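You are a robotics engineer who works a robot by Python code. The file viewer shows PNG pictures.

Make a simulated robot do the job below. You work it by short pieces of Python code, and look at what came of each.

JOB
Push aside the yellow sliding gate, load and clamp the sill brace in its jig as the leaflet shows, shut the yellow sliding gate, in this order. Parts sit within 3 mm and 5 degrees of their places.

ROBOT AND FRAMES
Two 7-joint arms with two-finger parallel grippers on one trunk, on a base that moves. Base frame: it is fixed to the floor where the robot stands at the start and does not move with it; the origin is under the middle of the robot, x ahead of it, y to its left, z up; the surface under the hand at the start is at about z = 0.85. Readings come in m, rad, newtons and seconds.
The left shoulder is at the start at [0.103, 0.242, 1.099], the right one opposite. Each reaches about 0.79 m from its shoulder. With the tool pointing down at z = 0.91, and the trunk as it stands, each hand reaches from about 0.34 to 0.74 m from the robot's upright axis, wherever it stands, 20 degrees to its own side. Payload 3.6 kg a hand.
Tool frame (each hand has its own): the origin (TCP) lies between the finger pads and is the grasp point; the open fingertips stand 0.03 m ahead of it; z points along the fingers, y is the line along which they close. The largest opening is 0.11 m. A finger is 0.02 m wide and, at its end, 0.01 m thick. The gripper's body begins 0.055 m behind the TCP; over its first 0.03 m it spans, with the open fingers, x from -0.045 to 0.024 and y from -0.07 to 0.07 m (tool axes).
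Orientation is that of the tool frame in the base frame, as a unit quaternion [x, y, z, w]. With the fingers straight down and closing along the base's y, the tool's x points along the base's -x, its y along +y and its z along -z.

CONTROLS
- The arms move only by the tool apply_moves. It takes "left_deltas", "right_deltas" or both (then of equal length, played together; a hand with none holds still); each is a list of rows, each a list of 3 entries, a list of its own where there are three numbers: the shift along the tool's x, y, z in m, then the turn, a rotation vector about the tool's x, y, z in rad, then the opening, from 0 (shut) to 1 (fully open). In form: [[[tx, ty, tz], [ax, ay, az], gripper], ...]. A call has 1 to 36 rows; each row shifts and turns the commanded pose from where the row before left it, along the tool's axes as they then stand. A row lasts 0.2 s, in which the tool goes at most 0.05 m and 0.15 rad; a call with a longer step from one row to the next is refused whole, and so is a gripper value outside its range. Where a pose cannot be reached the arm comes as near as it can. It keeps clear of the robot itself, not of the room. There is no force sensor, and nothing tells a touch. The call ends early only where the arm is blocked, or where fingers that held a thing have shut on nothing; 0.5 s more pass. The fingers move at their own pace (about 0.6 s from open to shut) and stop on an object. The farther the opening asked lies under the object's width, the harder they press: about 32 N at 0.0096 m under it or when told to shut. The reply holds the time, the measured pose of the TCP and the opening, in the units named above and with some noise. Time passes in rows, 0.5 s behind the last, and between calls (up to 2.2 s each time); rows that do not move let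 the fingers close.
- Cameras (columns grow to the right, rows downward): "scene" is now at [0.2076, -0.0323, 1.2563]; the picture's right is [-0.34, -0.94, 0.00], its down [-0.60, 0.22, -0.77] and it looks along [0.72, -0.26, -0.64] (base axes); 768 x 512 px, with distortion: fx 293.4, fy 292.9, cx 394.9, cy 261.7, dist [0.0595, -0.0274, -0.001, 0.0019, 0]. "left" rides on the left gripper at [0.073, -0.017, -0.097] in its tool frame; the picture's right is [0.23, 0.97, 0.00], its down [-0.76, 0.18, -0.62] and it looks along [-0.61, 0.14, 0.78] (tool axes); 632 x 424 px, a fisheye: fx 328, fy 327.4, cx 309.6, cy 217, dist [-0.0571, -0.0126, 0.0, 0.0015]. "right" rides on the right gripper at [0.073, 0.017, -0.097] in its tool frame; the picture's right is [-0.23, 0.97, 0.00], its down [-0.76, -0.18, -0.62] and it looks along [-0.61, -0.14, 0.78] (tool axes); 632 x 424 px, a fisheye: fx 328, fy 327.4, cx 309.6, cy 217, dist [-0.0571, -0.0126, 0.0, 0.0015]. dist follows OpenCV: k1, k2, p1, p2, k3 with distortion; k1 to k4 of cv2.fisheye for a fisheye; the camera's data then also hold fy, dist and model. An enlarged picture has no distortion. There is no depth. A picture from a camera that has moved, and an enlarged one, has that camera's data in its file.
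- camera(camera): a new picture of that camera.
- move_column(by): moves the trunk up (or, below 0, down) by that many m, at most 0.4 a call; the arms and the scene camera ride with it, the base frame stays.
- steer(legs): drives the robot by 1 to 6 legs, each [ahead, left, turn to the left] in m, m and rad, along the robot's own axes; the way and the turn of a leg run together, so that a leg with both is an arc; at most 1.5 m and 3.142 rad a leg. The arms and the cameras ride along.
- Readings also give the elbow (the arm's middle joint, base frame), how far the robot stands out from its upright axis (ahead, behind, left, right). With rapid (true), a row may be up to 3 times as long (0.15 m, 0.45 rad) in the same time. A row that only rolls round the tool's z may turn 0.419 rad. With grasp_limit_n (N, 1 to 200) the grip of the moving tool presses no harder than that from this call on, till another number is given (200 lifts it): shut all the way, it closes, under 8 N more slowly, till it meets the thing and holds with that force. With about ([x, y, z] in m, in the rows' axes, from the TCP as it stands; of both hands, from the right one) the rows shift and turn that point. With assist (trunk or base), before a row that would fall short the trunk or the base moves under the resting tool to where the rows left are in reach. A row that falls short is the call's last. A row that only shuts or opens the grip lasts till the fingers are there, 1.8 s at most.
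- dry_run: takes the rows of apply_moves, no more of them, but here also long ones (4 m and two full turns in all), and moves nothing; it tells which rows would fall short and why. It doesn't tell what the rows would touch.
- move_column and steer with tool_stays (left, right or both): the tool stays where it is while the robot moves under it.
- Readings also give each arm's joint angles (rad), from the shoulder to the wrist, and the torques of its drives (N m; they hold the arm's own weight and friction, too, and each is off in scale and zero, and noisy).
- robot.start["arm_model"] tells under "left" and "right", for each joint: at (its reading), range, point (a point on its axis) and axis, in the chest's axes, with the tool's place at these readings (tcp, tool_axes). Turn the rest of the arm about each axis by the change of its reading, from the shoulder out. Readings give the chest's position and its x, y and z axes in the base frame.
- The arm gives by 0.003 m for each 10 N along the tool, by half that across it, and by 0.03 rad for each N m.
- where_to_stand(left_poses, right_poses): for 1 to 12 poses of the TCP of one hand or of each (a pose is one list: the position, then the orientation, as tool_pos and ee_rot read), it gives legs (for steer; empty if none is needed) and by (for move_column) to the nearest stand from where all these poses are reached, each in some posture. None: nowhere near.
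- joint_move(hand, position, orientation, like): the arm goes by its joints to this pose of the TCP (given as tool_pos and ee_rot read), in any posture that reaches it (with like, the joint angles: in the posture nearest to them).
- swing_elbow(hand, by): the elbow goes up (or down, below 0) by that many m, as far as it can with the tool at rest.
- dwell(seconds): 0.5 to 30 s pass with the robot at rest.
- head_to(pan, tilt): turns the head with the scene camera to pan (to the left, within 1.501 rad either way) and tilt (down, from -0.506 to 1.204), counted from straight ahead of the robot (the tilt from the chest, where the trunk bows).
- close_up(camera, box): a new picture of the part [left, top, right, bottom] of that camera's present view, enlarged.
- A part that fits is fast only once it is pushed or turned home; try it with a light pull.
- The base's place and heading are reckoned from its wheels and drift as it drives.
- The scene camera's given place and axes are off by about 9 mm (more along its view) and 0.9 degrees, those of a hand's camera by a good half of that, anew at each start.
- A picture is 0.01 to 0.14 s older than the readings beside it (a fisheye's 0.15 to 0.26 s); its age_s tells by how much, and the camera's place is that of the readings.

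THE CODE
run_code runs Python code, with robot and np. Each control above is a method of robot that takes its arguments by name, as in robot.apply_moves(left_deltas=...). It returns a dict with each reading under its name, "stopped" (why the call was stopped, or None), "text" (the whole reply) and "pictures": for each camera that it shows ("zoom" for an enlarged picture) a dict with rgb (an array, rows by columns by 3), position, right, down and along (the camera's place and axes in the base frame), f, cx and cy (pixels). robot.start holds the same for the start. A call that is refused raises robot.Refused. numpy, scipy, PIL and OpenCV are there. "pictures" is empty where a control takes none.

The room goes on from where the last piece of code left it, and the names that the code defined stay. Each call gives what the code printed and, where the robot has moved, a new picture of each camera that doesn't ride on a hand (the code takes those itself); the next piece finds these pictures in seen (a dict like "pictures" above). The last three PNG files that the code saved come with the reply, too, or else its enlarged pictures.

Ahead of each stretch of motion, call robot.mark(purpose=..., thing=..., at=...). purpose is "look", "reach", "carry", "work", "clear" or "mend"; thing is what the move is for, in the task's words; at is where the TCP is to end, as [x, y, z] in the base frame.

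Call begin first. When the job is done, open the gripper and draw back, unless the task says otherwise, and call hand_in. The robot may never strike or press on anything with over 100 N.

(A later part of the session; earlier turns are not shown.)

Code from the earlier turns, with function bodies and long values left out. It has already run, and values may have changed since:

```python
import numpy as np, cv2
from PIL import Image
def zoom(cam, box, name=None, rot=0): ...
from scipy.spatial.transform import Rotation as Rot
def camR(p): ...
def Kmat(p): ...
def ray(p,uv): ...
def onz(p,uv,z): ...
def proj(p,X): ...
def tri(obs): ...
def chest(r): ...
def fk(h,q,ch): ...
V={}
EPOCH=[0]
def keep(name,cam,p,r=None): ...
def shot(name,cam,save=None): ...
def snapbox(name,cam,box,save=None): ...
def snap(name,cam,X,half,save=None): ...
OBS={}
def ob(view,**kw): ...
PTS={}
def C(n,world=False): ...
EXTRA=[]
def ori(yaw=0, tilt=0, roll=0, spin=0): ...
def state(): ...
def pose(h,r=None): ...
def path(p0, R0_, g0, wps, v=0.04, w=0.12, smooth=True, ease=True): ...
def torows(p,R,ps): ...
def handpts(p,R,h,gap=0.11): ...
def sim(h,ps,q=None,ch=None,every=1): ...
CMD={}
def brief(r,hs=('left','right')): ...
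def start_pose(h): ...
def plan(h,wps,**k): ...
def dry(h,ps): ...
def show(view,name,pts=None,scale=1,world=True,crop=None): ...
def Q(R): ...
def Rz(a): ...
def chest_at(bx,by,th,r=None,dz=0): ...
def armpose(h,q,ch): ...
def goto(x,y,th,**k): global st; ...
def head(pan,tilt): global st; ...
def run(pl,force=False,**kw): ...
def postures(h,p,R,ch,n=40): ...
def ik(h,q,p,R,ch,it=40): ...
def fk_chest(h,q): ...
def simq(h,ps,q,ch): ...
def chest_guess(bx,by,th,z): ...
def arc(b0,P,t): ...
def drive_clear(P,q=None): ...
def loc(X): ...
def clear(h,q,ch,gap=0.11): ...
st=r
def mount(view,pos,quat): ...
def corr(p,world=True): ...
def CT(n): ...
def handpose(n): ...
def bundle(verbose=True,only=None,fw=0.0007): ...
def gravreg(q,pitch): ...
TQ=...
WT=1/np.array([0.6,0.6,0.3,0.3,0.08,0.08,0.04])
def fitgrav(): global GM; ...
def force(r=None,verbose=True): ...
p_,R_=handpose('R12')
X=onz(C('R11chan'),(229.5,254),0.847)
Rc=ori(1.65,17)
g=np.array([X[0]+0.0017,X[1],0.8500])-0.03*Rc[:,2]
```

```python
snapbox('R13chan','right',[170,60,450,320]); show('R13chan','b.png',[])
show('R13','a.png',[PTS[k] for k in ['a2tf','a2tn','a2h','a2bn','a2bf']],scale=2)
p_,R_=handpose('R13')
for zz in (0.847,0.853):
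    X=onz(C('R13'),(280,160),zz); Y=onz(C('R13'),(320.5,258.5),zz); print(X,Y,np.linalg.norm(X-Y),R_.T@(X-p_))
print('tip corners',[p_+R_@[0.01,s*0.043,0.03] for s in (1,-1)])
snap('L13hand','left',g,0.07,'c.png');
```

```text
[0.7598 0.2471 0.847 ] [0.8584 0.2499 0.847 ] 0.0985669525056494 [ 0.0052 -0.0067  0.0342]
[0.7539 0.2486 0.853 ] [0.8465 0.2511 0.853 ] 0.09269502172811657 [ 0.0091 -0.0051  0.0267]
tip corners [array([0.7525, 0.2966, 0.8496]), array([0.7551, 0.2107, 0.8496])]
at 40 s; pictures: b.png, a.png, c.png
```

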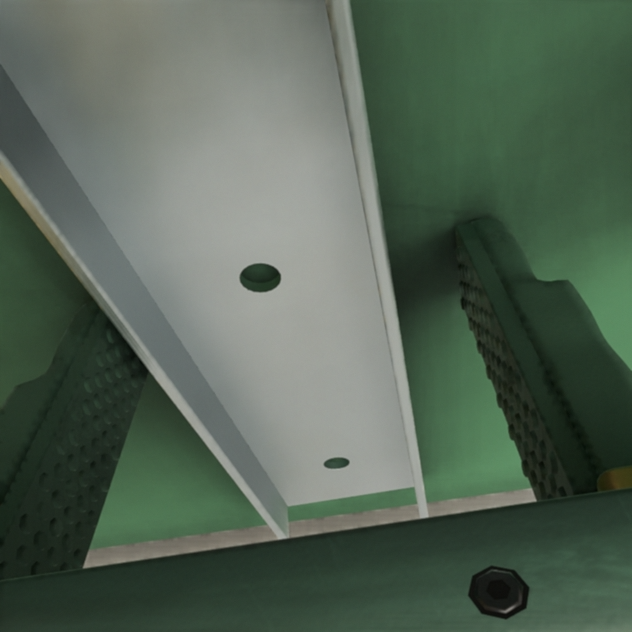

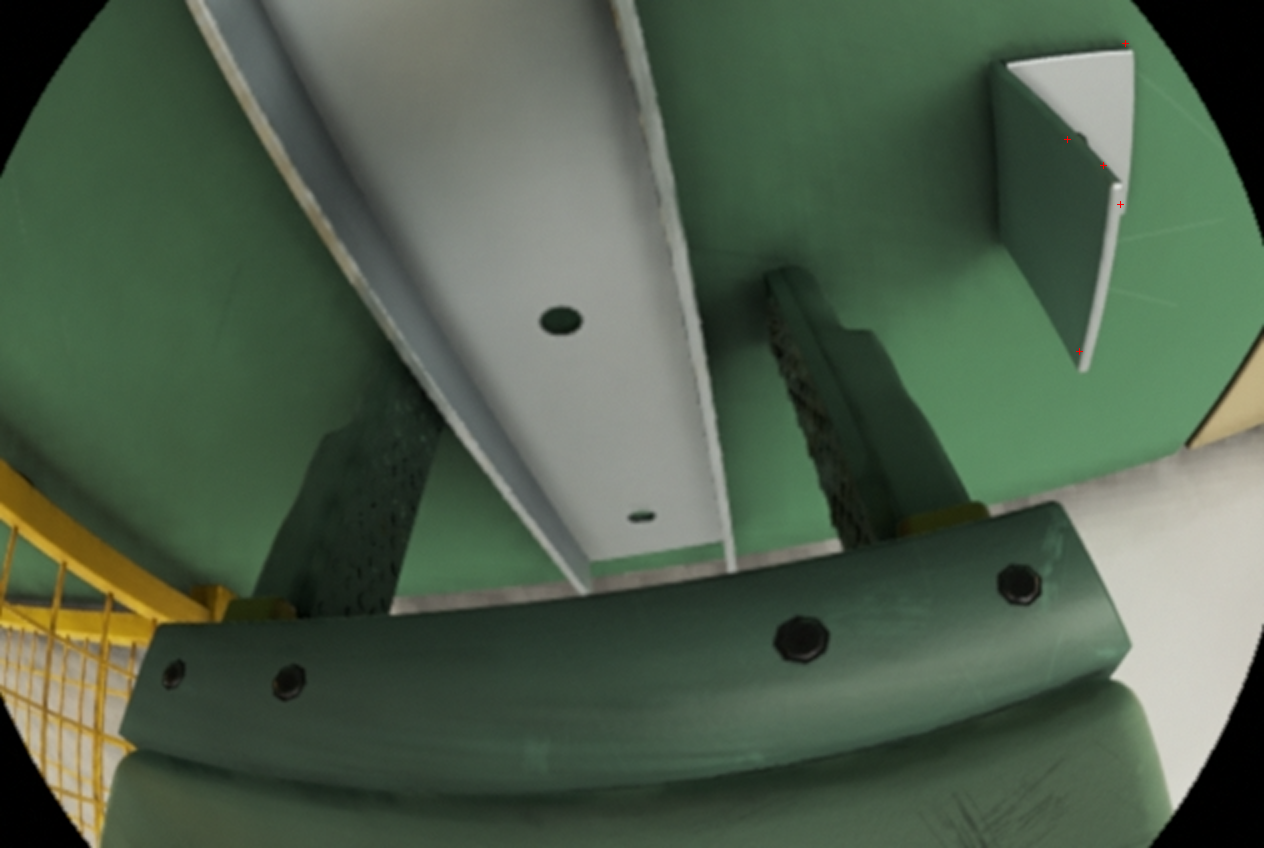

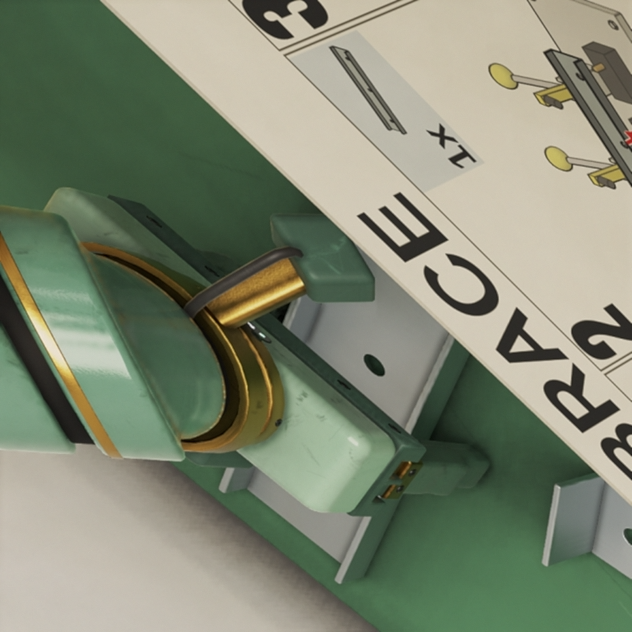

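```python
print('L8 ',onz(C('L8back'),(322,480),0.862)-onz(C('L8back'),(421,443),0.8828))
print('L11',onz(C('L11back'),(400,563),0.862)-onz(C('L11back'),(458,557),0.8828))
print('L13',onz(C('L13hand'),(338,581),0.862)-onz(C('L13hand'),(546,564),0.8828))
snapbox('R13ang','right',[480,20,600,195],'a.png')
show('R13ang','a.png',[PTS[k] for k in ['a2tf','a2tn','a2h','a2bn','a2bf']])
print(proj(C('R13ang',True),[PTS[k] for k in ['a2tf','a2tn','a2bn','a2bf']]))
print(proj(C('R12ang',True),[PTS[k] for k in ['a2tf','a2tn','a2bn','a2bf']]))
show('L11back','b.png',[],scale=4,crop=[370,480,520,600])
im=np.hstack([V['R11']['rgb'],V['R13']['rgb']]); Image.fromarray(im).save('c.png')
```

```text
L8  [ 0.1373 -0.0509 -0.0208]
L11 [ 0.1249 -0.0685 -0.0208]
L13 [ 0.1282 -0.0727 -0.0208]
[[249.4125 605.5079]
 [306.3599 470.6335]
 [401.9015 324.3979]
 [315.5414 498.3372]]
[[211.6422 615.5219]
 [256.7584 463.7603]
 [368.635  305.9355]
 [286.8343 501.5492]]
at 40 s; pictures: a.png, b.png, c.png
```

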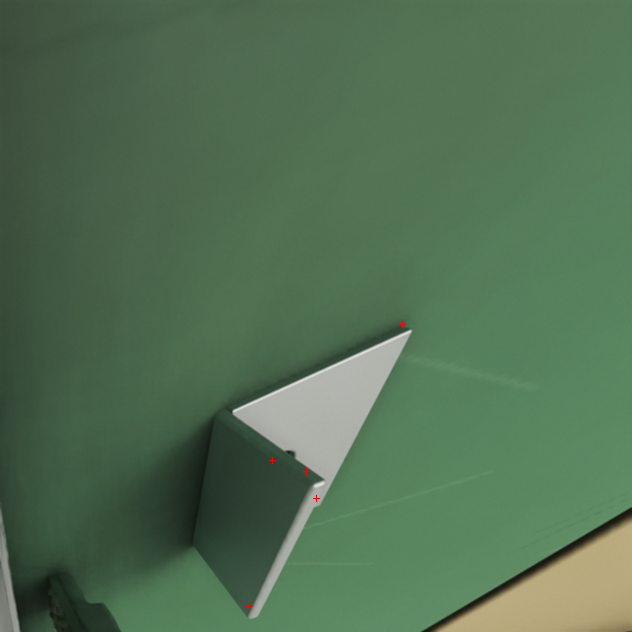

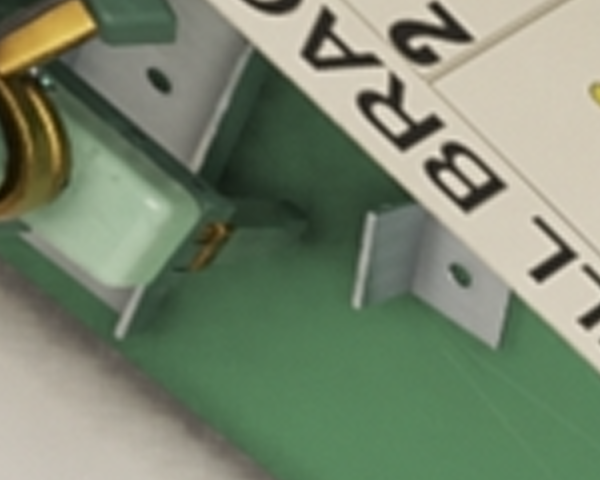

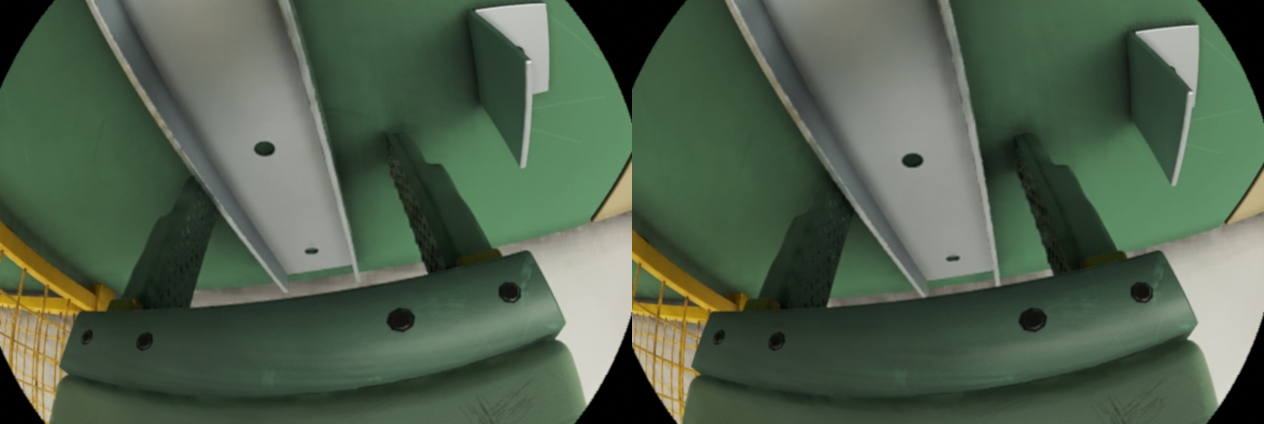

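```python
g=g+[0,-0.005,0.0032]
robot.mark(purpose="reach", thing="sill brace channel", at=g.tolist())
r=run({'right':[(g,Rc,0.075)]}); force()
shot('R14','right','a.png'); print(handpose('R14')[0]-g)
snapbox('R14chan','right',[170,60,450,320],'b.png'); snapbox('R14ang','right',[480,20,600,195]); show('R14ang','c.png',[PTS[k] for k in ['a2tf','a2tn','a2h','a2bn','a2bf']])
```

```text
t 40.5 stopped None base [0.0602, 0.3934, 0.728] chest [0.0692, 0.4052, 1.3799]
right [0.7547, 0.2467, 0.8827] [-0.012, 0.989, 0.0, 0.15] gap 0.0753 
  q [1.136, 1.023, -2.082, 1.028, -1.787, 0.534, -2.313] 
  tq [16.17, 7.39, 3.57, -2.12, -0.17, -0.05, -0.05] elbow [0.5309, 0.1527, 1.2855]
  err mm [ 3.2 -0.3  0.8] deg [-0.2  -0.25 -0.29]
["right joints allow a turn about the tool's z of: [5.411, -0.698]"]
  dtq [ 0.42 -0.59  0.21 -0.39 -0.09  0.12  0.01] F on hand [ 0.4  0.5 -1.6] rest [ 0.1  -1.07  0.15 -0.18 -0.05  0.07  0.01]
[ 0.0027 -0.0002  0.0022]
at 41 s; pictures: scene, a.png, b.png, c.png
```

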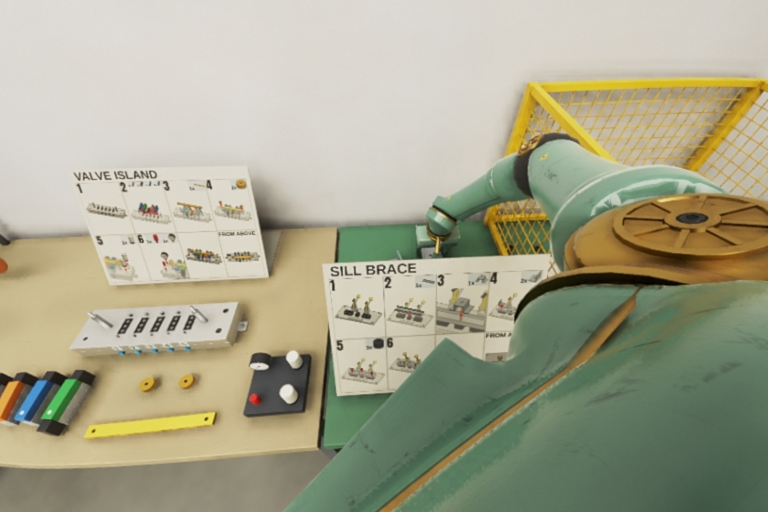

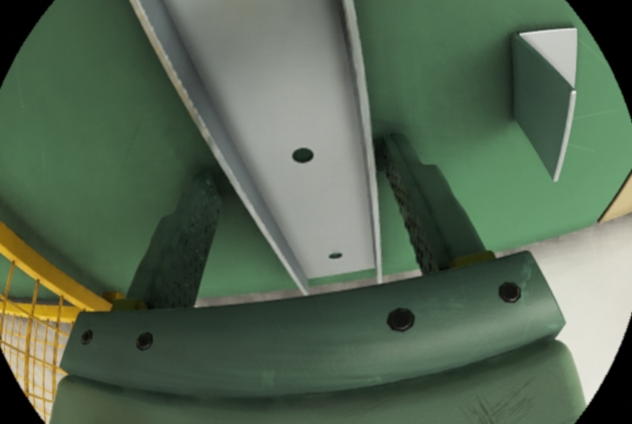

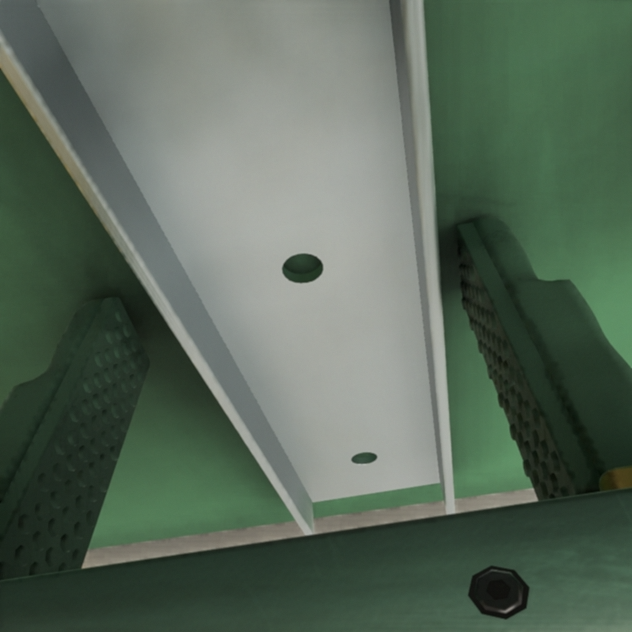

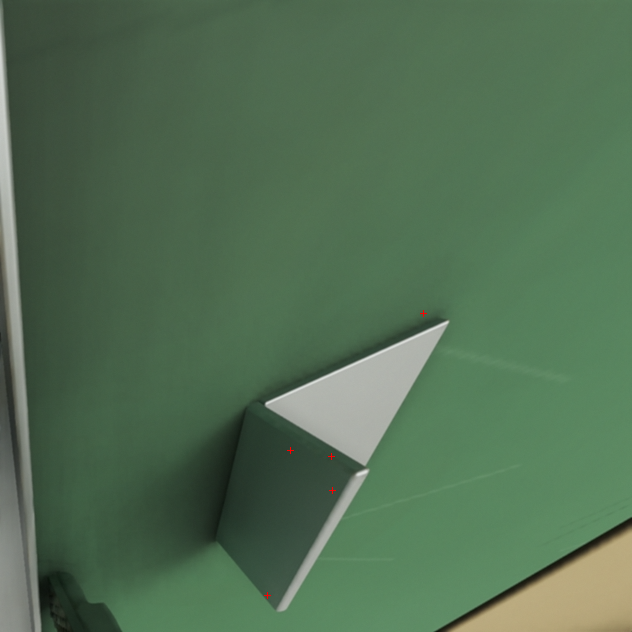

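```python
snapbox('S14leaf','scene',[315,210,565,400])
a=cv2.cvtColor(V['S8leaf']['rgb'],cv2.COLOR_RGB2GRAY).astype(np.float32)[150:380,50:400]; b=cv2.cvtColor(V['S14leaf']['rgb'],cv2.COLOR_RGB2GRAY).astype(np.float32)[150:380,50:400]
X=onz(C('S8leaf'),(225,265),1.05); print('seen shift',cv2.phaseCorrelate(a,b),'predicted',proj(C('S14leaf'),X)[0]-[225,265],V['S14leaf']['f'])
robot.mark(purpose="carry", thing="sill brace channel", at=[0.62,-0.225,0.925])
r=run({'right':[(g,Rc,0.0)]},grasp_limit_n=200); force()
snapbox('R15chan','right',[170,60,450,320],'a.png')
if r['right_finger_gap']>0.045:
    r=run({'right':plan('right',[(g+[0,0,0.06],Rc,0.0)],v=0.02)}); force()
    snapbox('R16chan','right',[170,60,450,320],'b.png'); shot('R16','right'); show('R16','c.png',[PTS[k] for k in ['a2tf','a2tn','a2h','a2bn','a2bf']],scale=2)
```

```text
seen shift ((0.3995945516008703, -1.6351092172124595), 0.9839469276975702) predicted [ 0.6077 -1.7184] 797.3
t 41.5 stopped None base [0.0603, 0.3934, 0.728] chest [0.0693, 0.4046, 1.3802]
right [0.7549, 0.2462, 0.8822] [-0.012, 0.989, 0.001, 0.15] gap 0.0558 
  q [1.133, 1.023, -2.08, 1.026, -1.785, 0.532, -2.316] 
  tq [17.12, 8.12, 4.19, -2.06, -0.07, -0.2, -0.1] elbow [0.5325, 0.1529, 1.2855]
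  err mm [ 3.4 -0.8  0.3] deg [-0.09 -0.25 -0.27]
["right joints allow a turn about the tool's z of: [5.411, -0.698]"]
  dtq [ 1.39  0.09  0.84 -0.33  0.01 -0.03 -0.04] F on hand [ 1.3 -0.1 -5. ] rest [-0.12 -0.38  0.12 -0.2   0.02  0.02 -0.04]
t 43.0 stopped None base [0.0603, 0.3934, 0.728] chest [0.0684, 0.4036, 1.3831]
right [0.7517, 0.2465, 0.9428] [-0.013, 0.989, 0.001, 0.15] gap 0.0558 
  q [1.332, 1.164, -2.142, 1.26, -1.95, 0.67, -2.255] 
  tq [16.8, 4.76, 5.87, -2.16, -0.17, -0.38, -0.1] elbow [0.5304, 0.1209, 1.3283]
  err mm [ 0.2 -0.5  0.9] deg [-0.1  -0.25 -0.16]
["right joints allow a turn about the tool's z of: [5.411, -0.698]"]
  dtq [ 1.91 -0.41  1.31 -1.01 -0.06 -0.22 -0.04] F on hand [-0.5 -0.3 -4.4] rest [-0.05 -0.66  0.11 -0.52  0.1   0.02 -0.04]
at 43 s; pictures: scene, a.png, b.png, c.png
```

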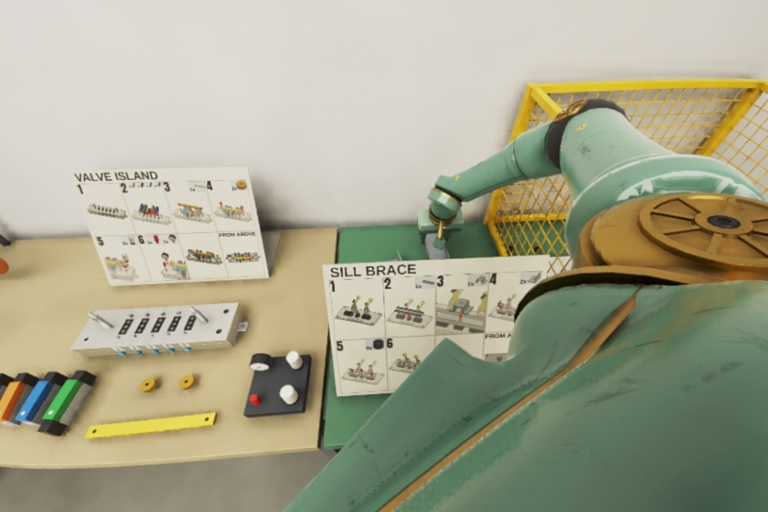

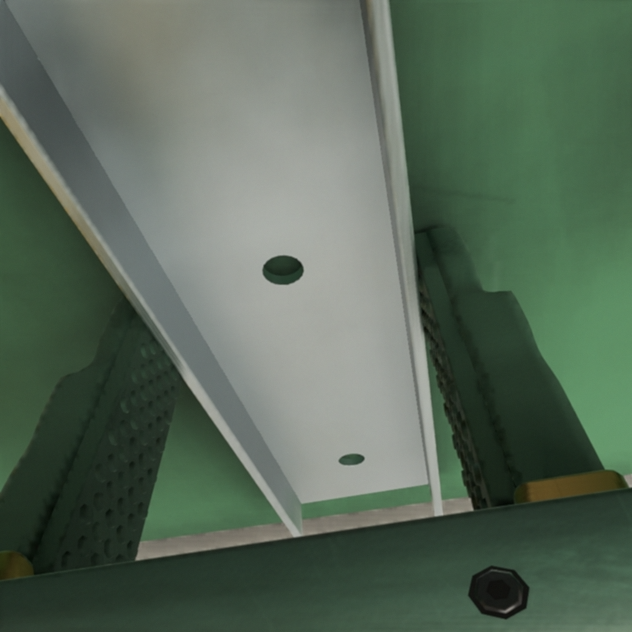

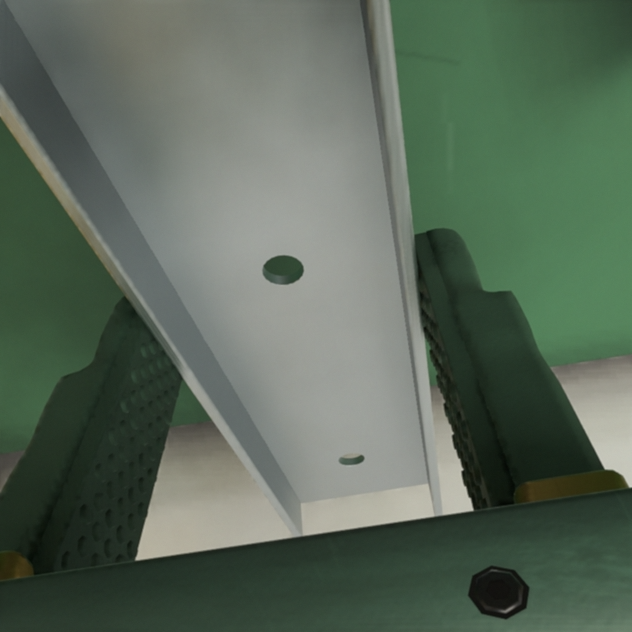

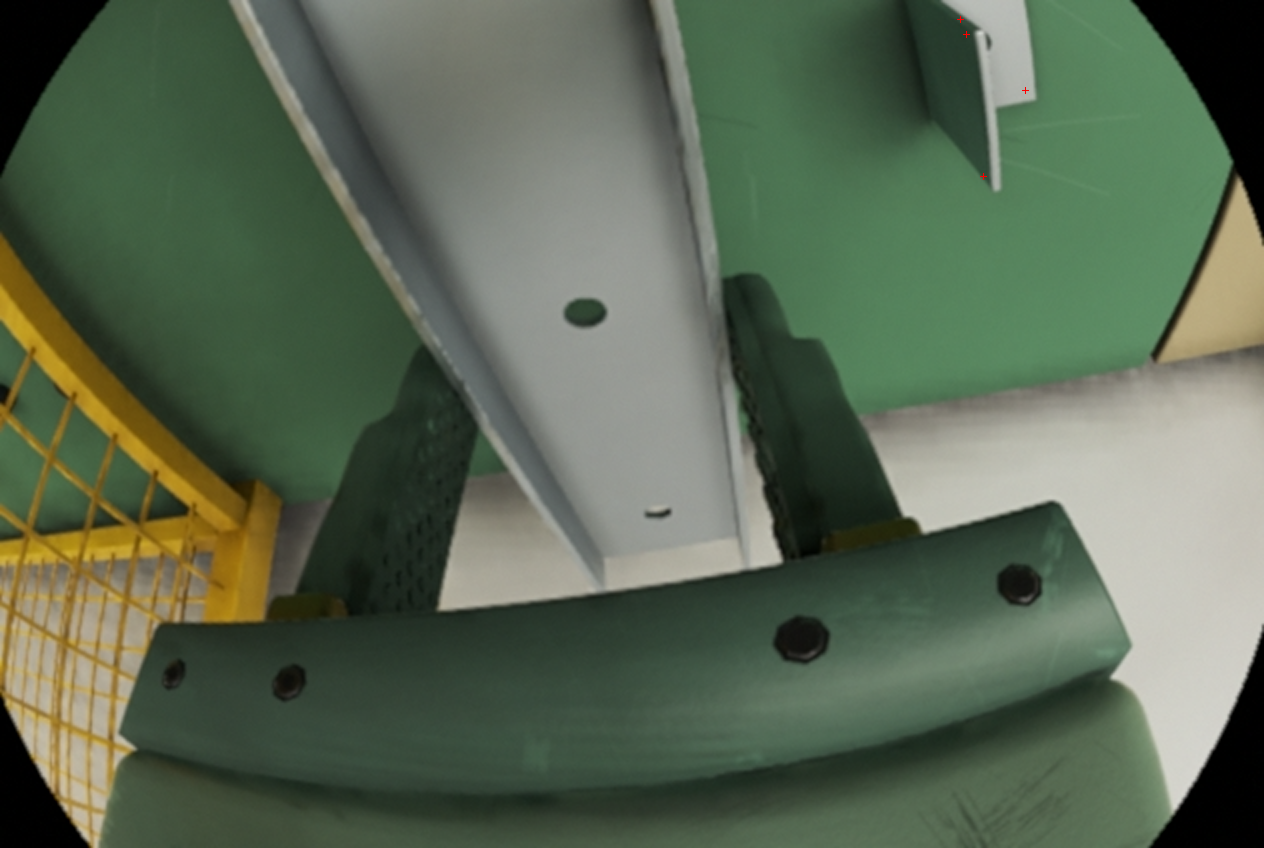

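```python
def ortho(view,x0,x1,y0,y1,z,s=0.001,world=False):
    p=C(view,world) if isinstance(view,str) else view
    xs=np.arange(x1,x0,-s); ys=np.arange(y1,y0,-s); Xg,Yg=np.meshgrid(xs,ys,indexing='ij')
    uv=proj(p,np.c_[Xg.ravel(),Yg.ravel(),np.full(Xg.size,z)]).reshape(*Xg.shape,2).astype(np.float32)
    return cv2.remap(p['rgb'],uv[...,0],uv[...,1],cv2.INTER_CUBIC)
ims=[]
for v in ['R9','R10','R11','R13','R14','R16']:
    im=ortho(v,0.66,0.96,0.0,0.6,0.844).copy()
    for k in range(0,600,50): im[:,k]=im[:,k]*0.6; im[min(k,299),:]=im[min(k,299),:]*0.6
    cv2.putText(im,v,(5,20),0,0.6,(255,0,0),2); ims.append(im)
Image.fromarray(np.vstack([np.hstack(ims[i:i+2]) for i in (0,2,4)])).save('a.png')
for v,uv in [('R9chan',(371,195)),('R10chan',(506,43)),('R12ang',(363,308)),('R13ang',(412,330)),('R14ang',(449,321))]: print(v,onz(C(v),uv,0.847))
```

```text
R9chan [0.6957 0.3797 0.847 ]
R10chan [0.6954 0.3787 0.847 ]
R12ang [0.6961 0.3767 0.847 ]
R13ang [0.6976 0.3812 0.847 ]
R14ang [0.699  0.3859 0.847 ]
at 43 s; pictures: a.png
```

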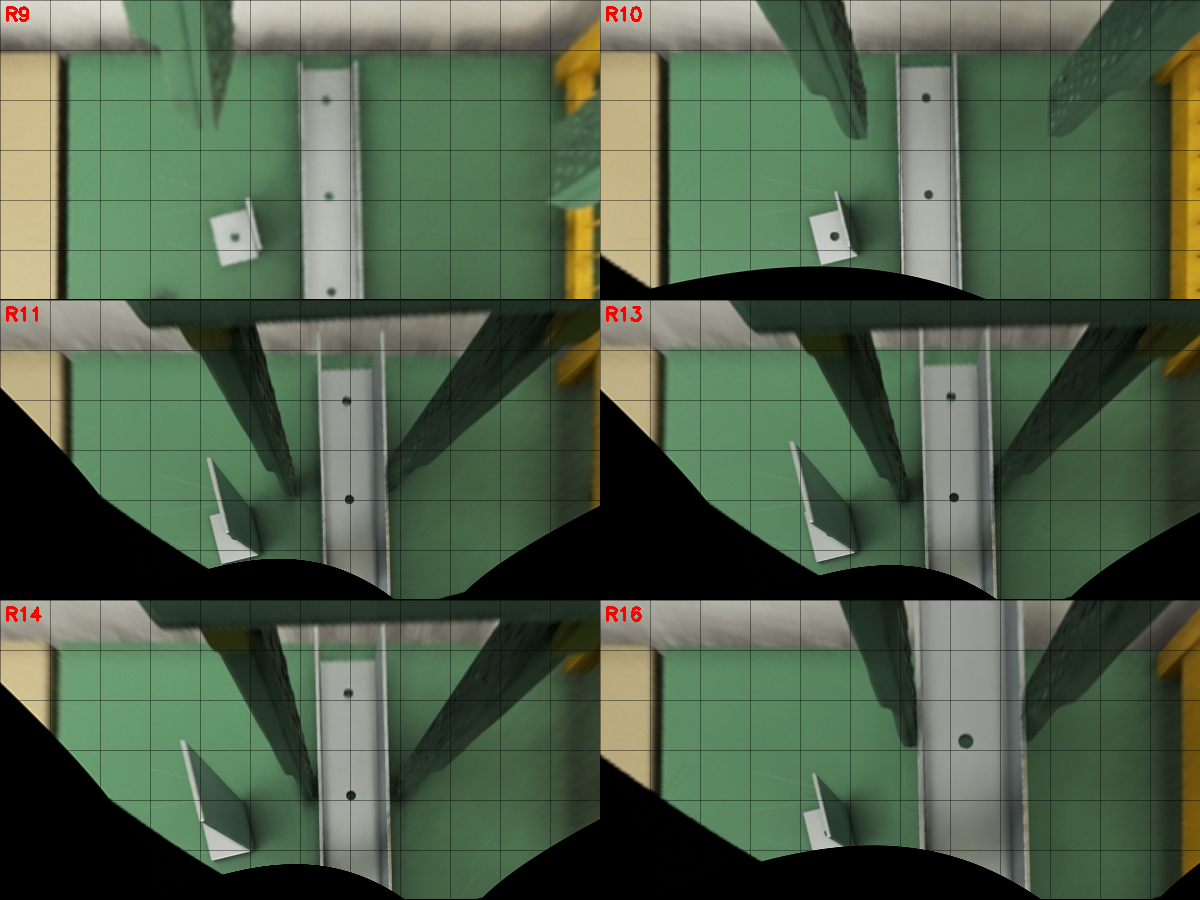

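```python
print(V['R0']['position'],V['R3']['position'],handpose('R14')[0],handpose('R15chan')[0],handpose('R16')[0])
ps_up=plan('right',[([0.745,0.275,1.13],Rc,0.0),([0.69,0.30,1.385],ori(-45,17),0.0)],v=0.03,w=0.09)
q1,t=simq('right',ps_up,st['right_joint angles'],chest(st)); print(t)
def tcp(tip,R): return np.array(tip)-0.03*R[:,2]
e_=EPOCH[0]; EPOCH[0]=0
for J in [(0.07,0.04,12),(0.07,0.0,12),(0.05,0.02,22),(0.09,0.05,5)]:
    print('J',J); ch=chest_at(*J); p,R=armpose('right',q1,ch); print(p)
    Rp=ori(-90,17); a=tcp([0.619,-0.2245,0.893],Rp)
    q2,t=simq('right',path(p,R,0.05,[(a+[-0.02,-0.04,0.3],Rp,0.05),(a,Rp,0.05)]),q1,ch); print(' chan',t)
    for sp in (0,-180):
        Rh=ori(-14.5,14,0,sp); b=tcp([0.387,0.002,0.86],Rh); Rh2=ori(0,14,0,sp); c=tcp([0.619,-0.2245,0.905],Rh2)
        q3,t=simq('right',path(a,Rp,0.06,[(a+[0,0,0.08],Rp,0.06),(b+[0,0,0.08],Rh,0.06),(b,Rh,0.06)]),q2,ch); print('  hat',sp,t)
        q4,t=simq('right',path(b,Rh,0.04,[(b+[0,-0.03,0.1],Rh,0.04),(c+[-0.03,0,0.08],Rh2,0.04),(c,Rh2,0.04)]),q3,ch); print('  put',t)
        Ra=ori(-75); d=tcp([0.377,-0.378,0.865],Ra); Ra2=ori(-180); e=tcp([0.619,-0.11,0.91],Ra2)
        q5,t=simq('right',path(c,Rh2,0.04,[(c+[0,0,0.08],Rh2,0.04),(d+[0,0,0.08],Ra,0.04),(d,Ra,0.04)]),q4,ch); print('  ang',t)
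        q6,t=simq('right',path(d,Ra,0.01,[(d+[0,0,0.1],Ra,0.01),(e+[-0.03,0,0.08],Ra2,0.01),(e,Ra2,0.01)]),q5,ch); print('  put',t)
EPOCH[0]=e_
```

```text
[ 0.3214 -0.1081  1.298 ] [ 0.3213 -0.108   1.2975] [0.7542 0.2469 0.8841] [0.7559 0.2453 0.8825] [0.7536 0.2472 0.9415]
clear (0.036, 'wallL', 'upper') jm [0.53 1.16 0.41 0.77 0.32 0.36 0.53] e 0.000 q2max 1.41 end [ 2.43  1.17 -2.06  1.61 -2.54  2.51 -2.3 ]
J (0.07, 0.04, 12)
[ 0.5706 -0.3532  1.385 ]
 chan clear (0.064, 'gate', 'upper') jm [0.6  1.05 0.54 0.82 0.34 0.39 0.79] e 0.000 q2max 1.17 end [ 1.11  0.65 -1.69  1.08 -2.4   1.47 -1.18]
  hat 0 clear (0.008, 'wallL', 'hand') jm [1.69 0.7  0.34 0.46 0.01 1.2  1.76] e 0.000 q2max 0.79 end [ 1.18  0.3  -2.23  1.83 -2.85  1.4  -1.11]
  put clear (0.03, 'leafLow', 'hand') jm [1.26 0.73 0.19 0.33 0.01 1.35 0.79] e 0.000 q2max 0.96 end [ 1.47  0.81 -2.32  1.42 -2.04  0.68 -2.21]
  ang clear (0.019, 'handle', 'fore') jm [1.25 0.92 0.01 0.49 0.56 1.84 0.76] e 0.000 q2max 1.64 end [ 1.43  1.37 -2.56  1.8  -2.25  0.57 -0.99]
  put clear (0.021, 'handle', 'fore') jm [1.19 0.85 0.01 0.43 0.56 1.64 1.62] e 0.000 q2max 1.72 end [ 1.33  0.55 -2.01  1.14 -1.86  1.12  0.55]
  hat -180 clear (0.027, 'leafLow', 'hand') jm [1.71 0.7  0.34 0.45 0.01 1.06 0.97] e 0.000 q2max 0.82 end [ 1.18  0.3  -2.23  1.83 -2.85  1.4   2.03]
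  put clear (0.032, 'leafLow', 'hand') jm [1.26 0.73 0.19 0.33 0.01 1.35 0.97] e 0.000 q2max 0.96 end [ 1.47  0.81 -2.32  1.42 -2.05  0.68  0.93]
  ang clear (0.019, 'handle', 'fore') jm [1.14 0.89 0.01 0.5  0.59 1.84 1.68] e 0.000 q2max 1.67 end [ 1.43  1.37 -2.55  1.8  -2.25  0.57 -0.99]
  put clear (0.021, 'handle', 'fore') jm [1.19 0.85 0.01 0.43 0.56 1.64 1.62] e 0.000 q2max 1.72 end [ 1.33  0.55 -2.01  1.14 -1.86  1.12  0.55]
J (0.07, 0.0, 12)
[ 0.5706 -0.3932  1.385 ]
 chan clear (0.044, 'gate', 'upper') jm [0.6  0.96 0.54 0.81 0.34 0.39 0.79] e 0.000 q2max 1.17 end [ 1.1   0.56 -1.65  1.05 -2.45  1.53 -1.16]
  hat 0 clear (0.008, 'wallL', 'hand') jm [1.7  0.63 0.45 0.56 0.01 1.16 1.72] e 0.000 q2max 0.70 end [ 1.11  0.23 -2.11  1.73 -2.85  1.48 -1.22]
  put clear (0.03, 'leafLow', 'hand') jm [1.41 0.66 0.41 0.41 0.02 1.25 0.8 ] e 0.000 q2max 0.93 end [ 1.37  0.79 -2.12  1.43 -2.19  0.83 -2.2 ]
  ang clear (0.007, 'handle', 'fore') jm [1.4  1.02 0.28 0.42 0.46 1.75 0.77] e 0.000 q2max 1.55 end [ 1.22  1.35 -2.29  1.88 -2.4   0.71 -0.9 ]
  put clear (0.013, 'handle', 'fore') jm [1.48 0.88 0.28 0.36 0.47 1.46 1.84] e 0.000 q2max 1.60 end [ 1.22  0.48 -1.77  1.09 -2.07  1.28  0.53]
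  hat -180 clear (0.027, 'leafLow', 'hand') jm [1.72 0.63 0.45 0.54 0.01 1.01 1.08] e 0.000 q2max 0.71 end [ 1.11  0.23 -2.12  1.73 -2.85  1.48  1.92]
  put clear (0.032, 'leafLow', 'hand') jm [1.41 0.66 0.4  0.41 0.02 1.25 1.07] e 0.000 q2max 0.93 end [ 1.37  0.79 -2.13  1.43 -2.19  0.83  0.94]
  ang clear (0.006, 'handle', 'fore') jm [1.18 1.01 0.01 0.42 0.46 1.87 1.91] e 0.000 q2max 1.56 end [ 1.41  1.29 -2.54  1.88 -2.4   0.64 -0.79]
  put clear (0.012, 'handle', 'fore') jm [1.2  0.86 0.01 0.36 0.48 1.59 1.82] e 0.000 q2max 1.61 end [ 1.3   0.46 -1.96  1.09 -1.9   1.17  0.58]
J (0.05, 0.02, 22)
[ 0.6113 -0.2803  1.385 ]
 chan clear (0.063, 'gate', 'upper') jm [0.59 1.23 0.53 0.76 0.32 0.38 0.8 ] e 0.000 q2max 1.24 end [ 1.14  0.83 -1.79  1.19 -2.29  1.39 -1.04]
  hat 0 clear (0.008, 'wallL', 'hand') jm [1.64 0.81 0.34 0.42 0.01 1.25 1.88] e 0.000 q2max 0.97 end [ 1.19  0.4  -2.22  1.86 -2.85  1.4  -1.01]
  put clear (0.03, 'leafLow', 'hand') jm [1.2  0.84 0.12 0.29 0.01 1.35 0.93] e 0.000 q2max 1.16 end [ 1.51  0.99 -2.4   1.51 -2.12  0.64 -2.06]
  ang clear (0.015, 'handle', 'fore') jm [1.17 0.64 0.01 0.43 0.47 1.75 0.86] e 0.000 q2max 1.93 end [ 1.36  1.52 -2.55  1.85 -2.36  0.53 -0.83]
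  put clear (0.019, 'handle', 'fore') jm [1.34 0.69 0.04 0.38 0.53 1.64 1.72] e 0.000 q2max 1.88 end [ 1.32  0.75 -1.98  1.25 -1.89  1.09  0.65]
  hat -180 clear (0.027, 'leafLow', 'hand') jm [1.66 0.8  0.34 0.41 0.01 1.15 0.87] e 0.000 q2max 0.99 end [ 1.19  0.4  -2.23  1.86 -2.85  1.4   2.13]
  put clear (0.032, 'leafLow', 'hand') jm [1.2  0.83 0.11 0.29 0.01 1.35 0.87] e 0.000 q2max 1.16 end [ 1.51  0.99 -2.4   1.51 -2.12  0.64  1.08]
  ang clear (0.015, 'handle', 'fore') jm [1.09 0.68 0.01 0.45 0.5  1.82 1.71] e 0.000 q2max 1.89 end [ 1.36  1.52 -2.55  1.85 -2.36  0.53 -0.83]
  put clear (0.019, 'handle', 'fore') jm [1.34 0.69 0.04 0.38 0.53 1.64 1.72] e 0.000 q2max 1.88 end [ 1.32  0.75 -1.98  1.25 -1.89  1.09  0.65]
J (0.09, 0.05, 5)
[ 0.539  -0.4013  1.385 ]
 chan clear (0.067, 'gate', 'upper') jm [0.6  0.92 0.54 0.83 0.34 0.39 0.78] e 0.000 q2max 1.16 end [ 1.11  0.52 -1.66  1.02 -2.46  1.51 -1.25]
  hat 0 clear (0.008, 'wallL', 'hand') jm [1.7  0.61 0.31 0.47 0.01 1.18 1.69] e 0.000 q2max 0.68 end [ 1.18  0.21 -2.25  1.82 -2.85  1.4  -1.16]
  put clear (0.03, 'leafLow', 'hand') jm [1.28 0.64 0.21 0.35 0.02 1.36 0.73] e 0.000 q2max 0.83 end [ 1.46  0.69 -2.3   1.38 -2.01  0.69 -2.27]
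  ang clear (0.022, 'handle', 'fore') jm [1.27 1.07 0.08 0.52 0.6  1.86 0.71] e 0.000 q2max 1.49 end [ 1.41  1.27 -2.48  1.78 -2.21  0.63 -1.1 ]
  put clear (0.023, 'handle', 'fore') jm [1.21 0.83 0.05 0.46 0.61 1.58 1.63] e 0.000 q2max 1.55 end [ 1.3   0.43 -1.95  1.09 -1.92  1.18  0.49]
  hat -180 clear (0.027, 'leafLow', 'hand') jm [1.71 0.61 0.31 0.47 0.01 1.02 1.02] e 0.000 q2max 0.70 end [ 1.18  0.21 -2.25  1.82 -2.85  1.4   1.99]
  put clear (0.032, 'leafLow', 'hand') jm [1.28 0.64 0.21 0.35 0.02 1.36 1.01] e 0.000 q2max 0.83 end [ 1.46  0.69 -2.3   1.38 -2.01  0.69  0.87]
  ang clear (0.022, 'handle', 'fore') jm [1.16 1.07 0.01 0.53 0.64 1.91 1.71] e 0.000 q2max 1.50 end [ 1.45  1.26 -2.54  1.78 -2.2   0.6  -1.07]
  put clear (0.023, 'handle', 'fore') jm [1.16 0.83 0.01 0.46 0.61 1.6  1.63] e 0.000 q2max 1.55 end [ 1.31  0.42 -1.97  1.09 -1.9   1.16  0.49]
at 43 s; pictures: none, as the robot has not moved
```

```python
ps_up=plan('right',[([0.752,0.32,1.1],Rc,0.0),([0.71,0.34,1.385],ori(-45,17),0.0)],v=0.03,w=0.09)
q1,t=simq('right',ps_up,st['right_joint angles'],chest(st)); print(t)
J=(0.07,0.045,10); print(drive_clear(J,q1))
robot.mark(purpose="carry", thing="sill brace channel", at=[0.61,-0.225,0.925])
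r=run({'right':ps_up}); print(drive_clear(J)); assert drive_clear(J)[0]>0.04
snapbox('R17chan','right',[170,60,450,320])
assert st['right_finger_gap']>0.05
r=goto(*J)
head(-0.62,0.85)
shot('S18','scene'); shot('R18','right','a.png'); shot('L18','left','b.png');
```

```text
clear (0.037, 'wallL', 'upper') jm [0.55 1.32 0.4  0.87 0.54 0.56 0.66] e 0.000 q2max 1.25 end [ 2.41  1.01 -2.16  1.46 -2.32  2.3  -2.17]
(0.081, 'wallL', 'hand')
t 46.8 stopped None base [0.0603, 0.3934, 0.728] chest [0.0693, 0.4048, 1.3821]
right [0.7105, 0.3405, 1.3856] [0.378, 0.914, -0.054, 0.136] gap 0.0558 
  q [2.416, 1.016, -2.15, 1.463, -2.332, 2.313, -2.18] 
  tq [19.21, -11.15, 7.44, -1.94, -0.55, -0.34, -0.05] elbow [0.5156, 0.1425, 1.5047]
  err mm [0.5 0.5 0.6] deg [ 0.29 -0.05  0.1 ]
["right joints allow a turn about the tool's z of: [5.411, -0.873]"]
(0.083, 'wallL', 'hand')
t 50.7 stopped None base [0.0758, 0.0598, 0.2] chest [0.0848, 0.0613, 1.3827]
left [0.289, 0.2508, 1.6104] [-0.103, 0.993, -0.002, 0.064] gap 0.1099 
  q [2.892, 0.529, -1.792, 1.555, -1.557, 2.531, -3.016] 
  tq [6.56, -1.39, 3.24, -4.37, 0.07, -0.04, -0.03] elbow [0.1136, 0.4509, 1.6538]
right [0.6059, -0.3212, 1.3851] [0.606, 0.782, -0.089, 0.117] gap 0.0558 
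  q [2.414, 1.016, -2.15, 1.464, -2.332, 2.311, -2.18] 
  tq [19.55, -11.71, 7.54, -2.61, -0.49, -0.25, -0.06] elbow [0.3373, -0.3937, 1.5068]
[]
at 52 s; pictures: scene, a.png, b.png
```

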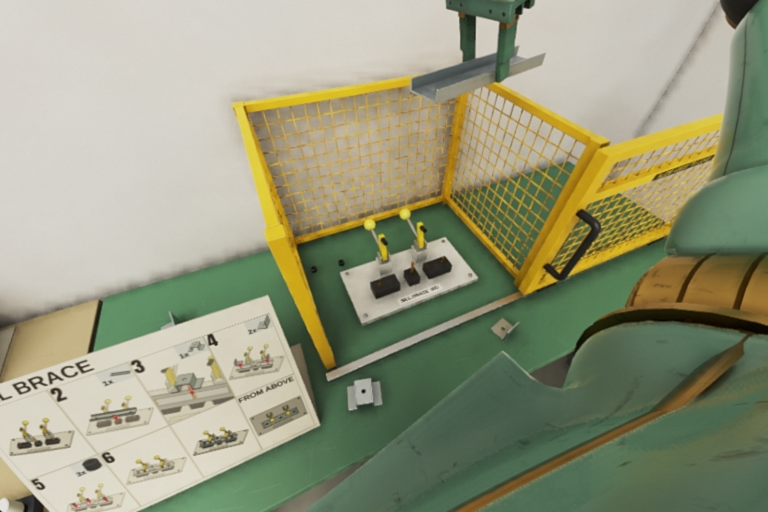

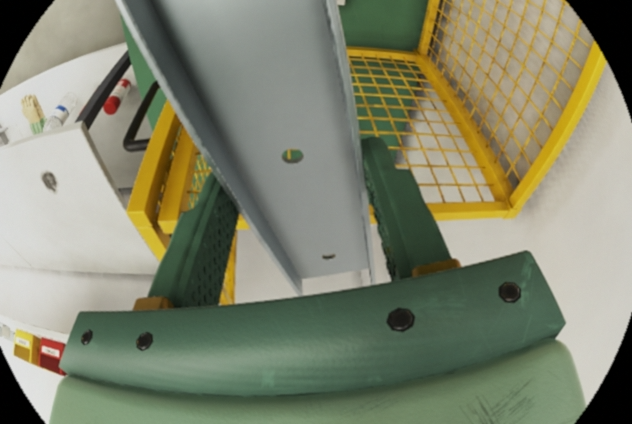

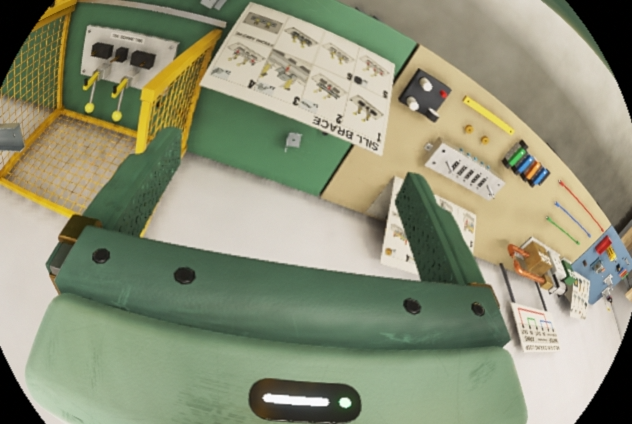

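```python
snapbox('S18jig','scene',[310,200,500,327],'a.png')
snapbox('L18jig','left',[75,25,175,125],'b.png')
snapbox('S18chan','scene',[400,20,550,120],'c.png');
```

```text
at 52 s; pictures: a.png, b.png, c.png
```

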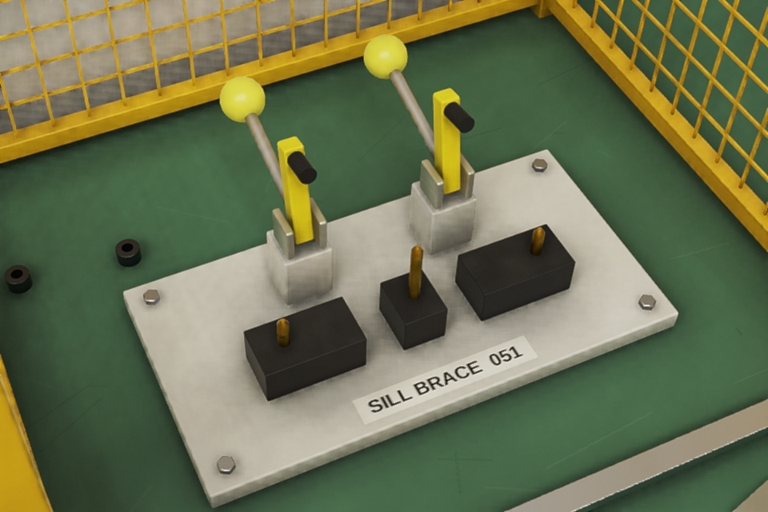

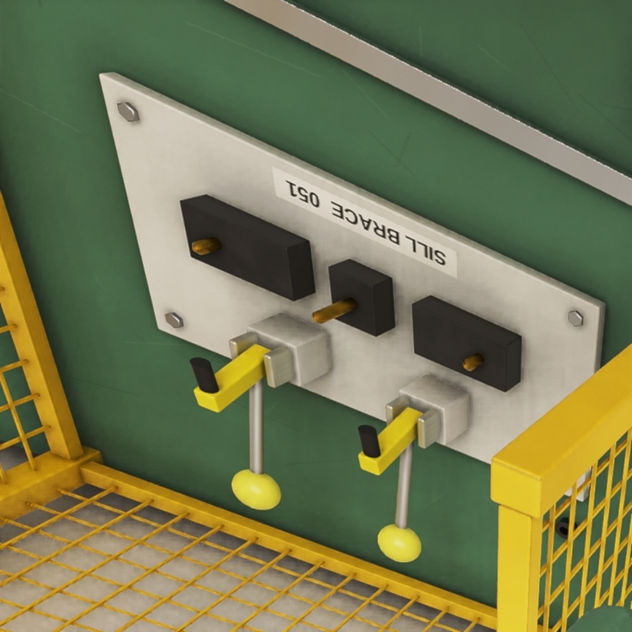

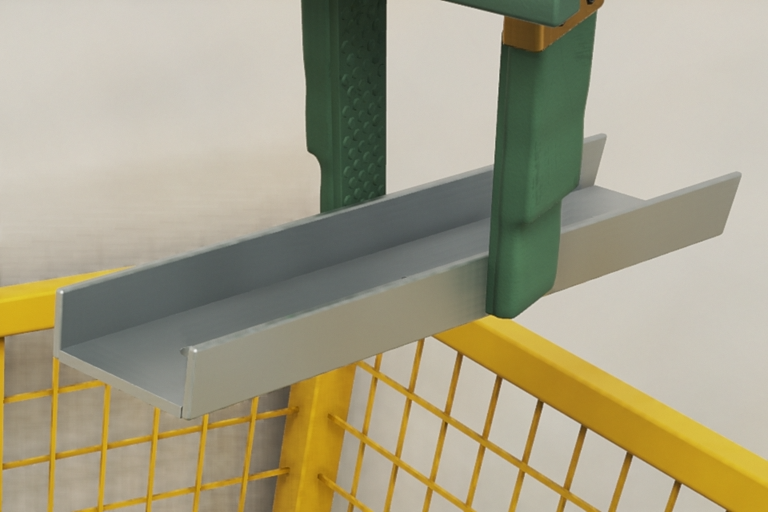

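```python
import inspect
ob('S18jig',bFL=(226,463.5),bBL=(151,295.5),bBR=(540,164),bFR=(648,300.5),pinL=(282.5,319),pinM=(416.5,246),pinR=(539,227),ballL=(242.5,99),ballR=(386,56.5),bu1=(17,274),bu2=(127,247.5),cBL=(123,293),cBR=(546.5,149.5),cFR=(679,313),cFL=(211,499),kLfl=(244,333),kLfr=(343,297),kLnl=(264,376),kLnr=(367,337),kRfl=(456,256),kRfr=(546,224),kRnl=(483,294),kRnr=(575,260))
ob('L18jig',bFL=(575,319),bBR=(174,321),bFR=(126,112),pinL=(465,365),pinM=(313,319),pinR=(192,249),ballL=(400,543),ballR=(256.5,490),cFR=(98,75),cBR=(158,329),cFL=(601,306),kLfl=(505,392),kLfr=(413,350),kLnl=(506,345),kLnr=(413,302),kRfl=(295,301),kRnl=(289,248),kRnr=(179,200))
for k in [k for k in OBS if k[0]=='R12ang']: OBS.pop(k)
def jigsym(P):
    ey=P['bFL']+P['bBL']-P['bFR']-P['bBR']; ey[2]=0; ey/=np.linalg.norm(ey); ex=np.array([ey[1],-ey[0],0]); o=P['pinM']
    X=lambda k:(P[k]-o)@ex; Y=lambda k:(P[k]-o)@ey; out=[]
    for a,b in [('bFL','bFR'),('bBL','bBR'),('cFL','cFR'),('cBL','cBR'),('pinL','pinR'),('ballL','ballR'),('kLfl','kRfr'),('kLfr','kRfl'),('kLnl','kRnr'),('kLnr','kRnl')]:
        out+=[X(a)-X(b),Y(a)+Y(b),P[a][2]-P[b][2]]
    out+=[X('pinL'),Y('bFL')-Y('bBL'),Y('cFL')-Y('cBL'),Y('kLfl')-Y('kLnl'),Y('kLfr')-Y('kLnr'),X('kLfl')-X('kLfr'),X('kLnl')-X('kLnr'),X('kLfl')+X('kLnl')]+[P['kLfl'][2]-P[k][2] for k in('kLfr','kLnl','kLnr')]
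    return np.array(out)/0.0002
EXTRA.append(jigsym)
_c=bundle.__code__
bundle.__code__=_c.replace(co_consts=tuple(k.replace(co_consts=tuple({0.0005:0.001,0.0015:0.002}.get(x,x) if isinstance(x,float) else x for x in k.co_consts)) if hasattr(k,'co_consts') and k.co_name=='res' else k for k in _c.co_consts))
bundle(only=2)
ey=PTS['bFL']+PTS['bBL']-PTS['bFR']-PTS['bBR']; JYAW=np.arctan2(-ey[0],ey[1]); JO=np.r_[PTS['pinM'][:2],PTS['kLfl'][2]]
JIG={k:Rz(-JYAW)@(PTS[k]-JO) for k in PTS}
print(JO,np.degrees(JYAW))
for k in ['bFL','bBL','cFL','cBL','pinL','pinM','pinR','ballL','kLfl','kLnr','hfl','bu1','bu2']: print(k,JIG[k],loc(k))
print(np.linalg.norm(PTS['chN']-PTS['chF'])/2)
```

```text
L18jig {'bFL': 0.7, 'bBR': 0.8, 'bFR': 0.2, 'pinL': 0.8, 'pinM': 0.8, 'pinR': 0.8, 'ballL': 0.2, 'ballR': 0.2, 'cFR': 1.6, 'cBR': 0.5, 'cFL': 1.0, 'kLfl': 1.4, 'kLfr': 0.9, 'kLnl': 0.9, 'kLnr': 1.9, 'kRfl': 0.6, 'kRnl': 1.2, 'kRnr': 0.5}
S18jig {'bFL': 0.1, 'bBL': 0.5, 'bBR': 0.4, 'bFR': 0.7, 'pinL': 0.4, 'pinM': 0.4, 'pinR': 0.6, 'ballL': 0.5, 'ballR': 0.7, 'bu1': 0.3, 'bu2': 0.6, 'cBL': 0.9, 'cBR': 0.5, 'cFR': 0.4, 'cFL': 1.0, 'kLfl': 0.7, 'kLfr': 0.2, 'kLnl': 0.5, 'kLnr': 0.6, 'kRfl': 1.0, 'kRfr': 0.6, 'kRnl': 0.7, 'kRnr': 0.6}
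fingers [[-0.0314 -0.0612 -0.0083]
 [ 0.0751  0.0897  0.0375]
 [ 0.183  -0.1366  0.0462]]
scene [ 8.   0.9  0.  -8.7  1.  -1.8  0.9] +- [1.6 1.7 2.4 2.7 2.6 2.2 3.9]
left [ 4.7  4.8 -6.1 -1.3  7.4 11.5  0.1] +- [2.  2.2 3.  2.4 2.6 2.2 3.9]
right [ 3.7 -1.3  6.1 -0.4 10.5 -0.2  1.2] +- [0.5 0.5 1.3 2.2 2.2 1.9 3.1]
cost 76.58874611976331 {0: array([0., 0., 0.]), 1: array([0.0119, 0.0092, 0.0119]), 2: array([0.0065, 0.0055, 0.0007])}
{'L8': [0.6, -0.1, 0.3, -0.4, 2.7, 1.3], 'R0': [-0.9, 0.9, -0.2, -2.3, -0.8, -1.4], 'R5': [1.2, -0.5, -0.4, 0.7, 2.0, -0.2], 'R9': [-0.4, 0.0, 0.7, -0.7, 0.2, 0.6]}
[ 0.6191 -0.2247  0.8902] 0.3726603651125257
bFL [-0.0542  0.1593 -0.0258] [ 0.5574 -0.0716  0.8644]
bBL [ 0.0945  0.1593 -0.0258] [ 0.7061 -0.0707  0.8644]
cFL [-0.0701  0.1763 -0.031 ] [ 0.5414 -0.0547  0.8593]
cBL [ 0.111   0.1763 -0.0309] [ 0.7225 -0.0537  0.8593]
pinL [-0.      0.0958  0.0254] [ 0.6119 -0.1348  0.9156]
pinM [0.     0.     0.0521] [ 0.6125 -0.2306  0.9423]
pinR [ 0.     -0.0959  0.0254] [ 0.6131 -0.3265  0.9156]
ballL [0.1654 0.0566 0.0644] [ 0.7776 -0.1731  0.9546]
kLfl [0.0192 0.1171 0.    ] [ 0.631  -0.1134  0.8902]
kLnr [-0.0191  0.0441 -0.    ] [ 0.5931 -0.1866  0.8902]
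hfl [-0.1966  0.2569 -0.0425] [0.4144 0.0251 0.8477]
bu1 [ 0.1613  0.241  -0.0343] [0.7724 0.0113 0.8559]
bu2 [ 0.1521  0.1598 -0.0343] [ 0.7637 -0.07    0.8559]
0.09549377487948278
at 52 s; pictures: none, as the robot has not moved
```

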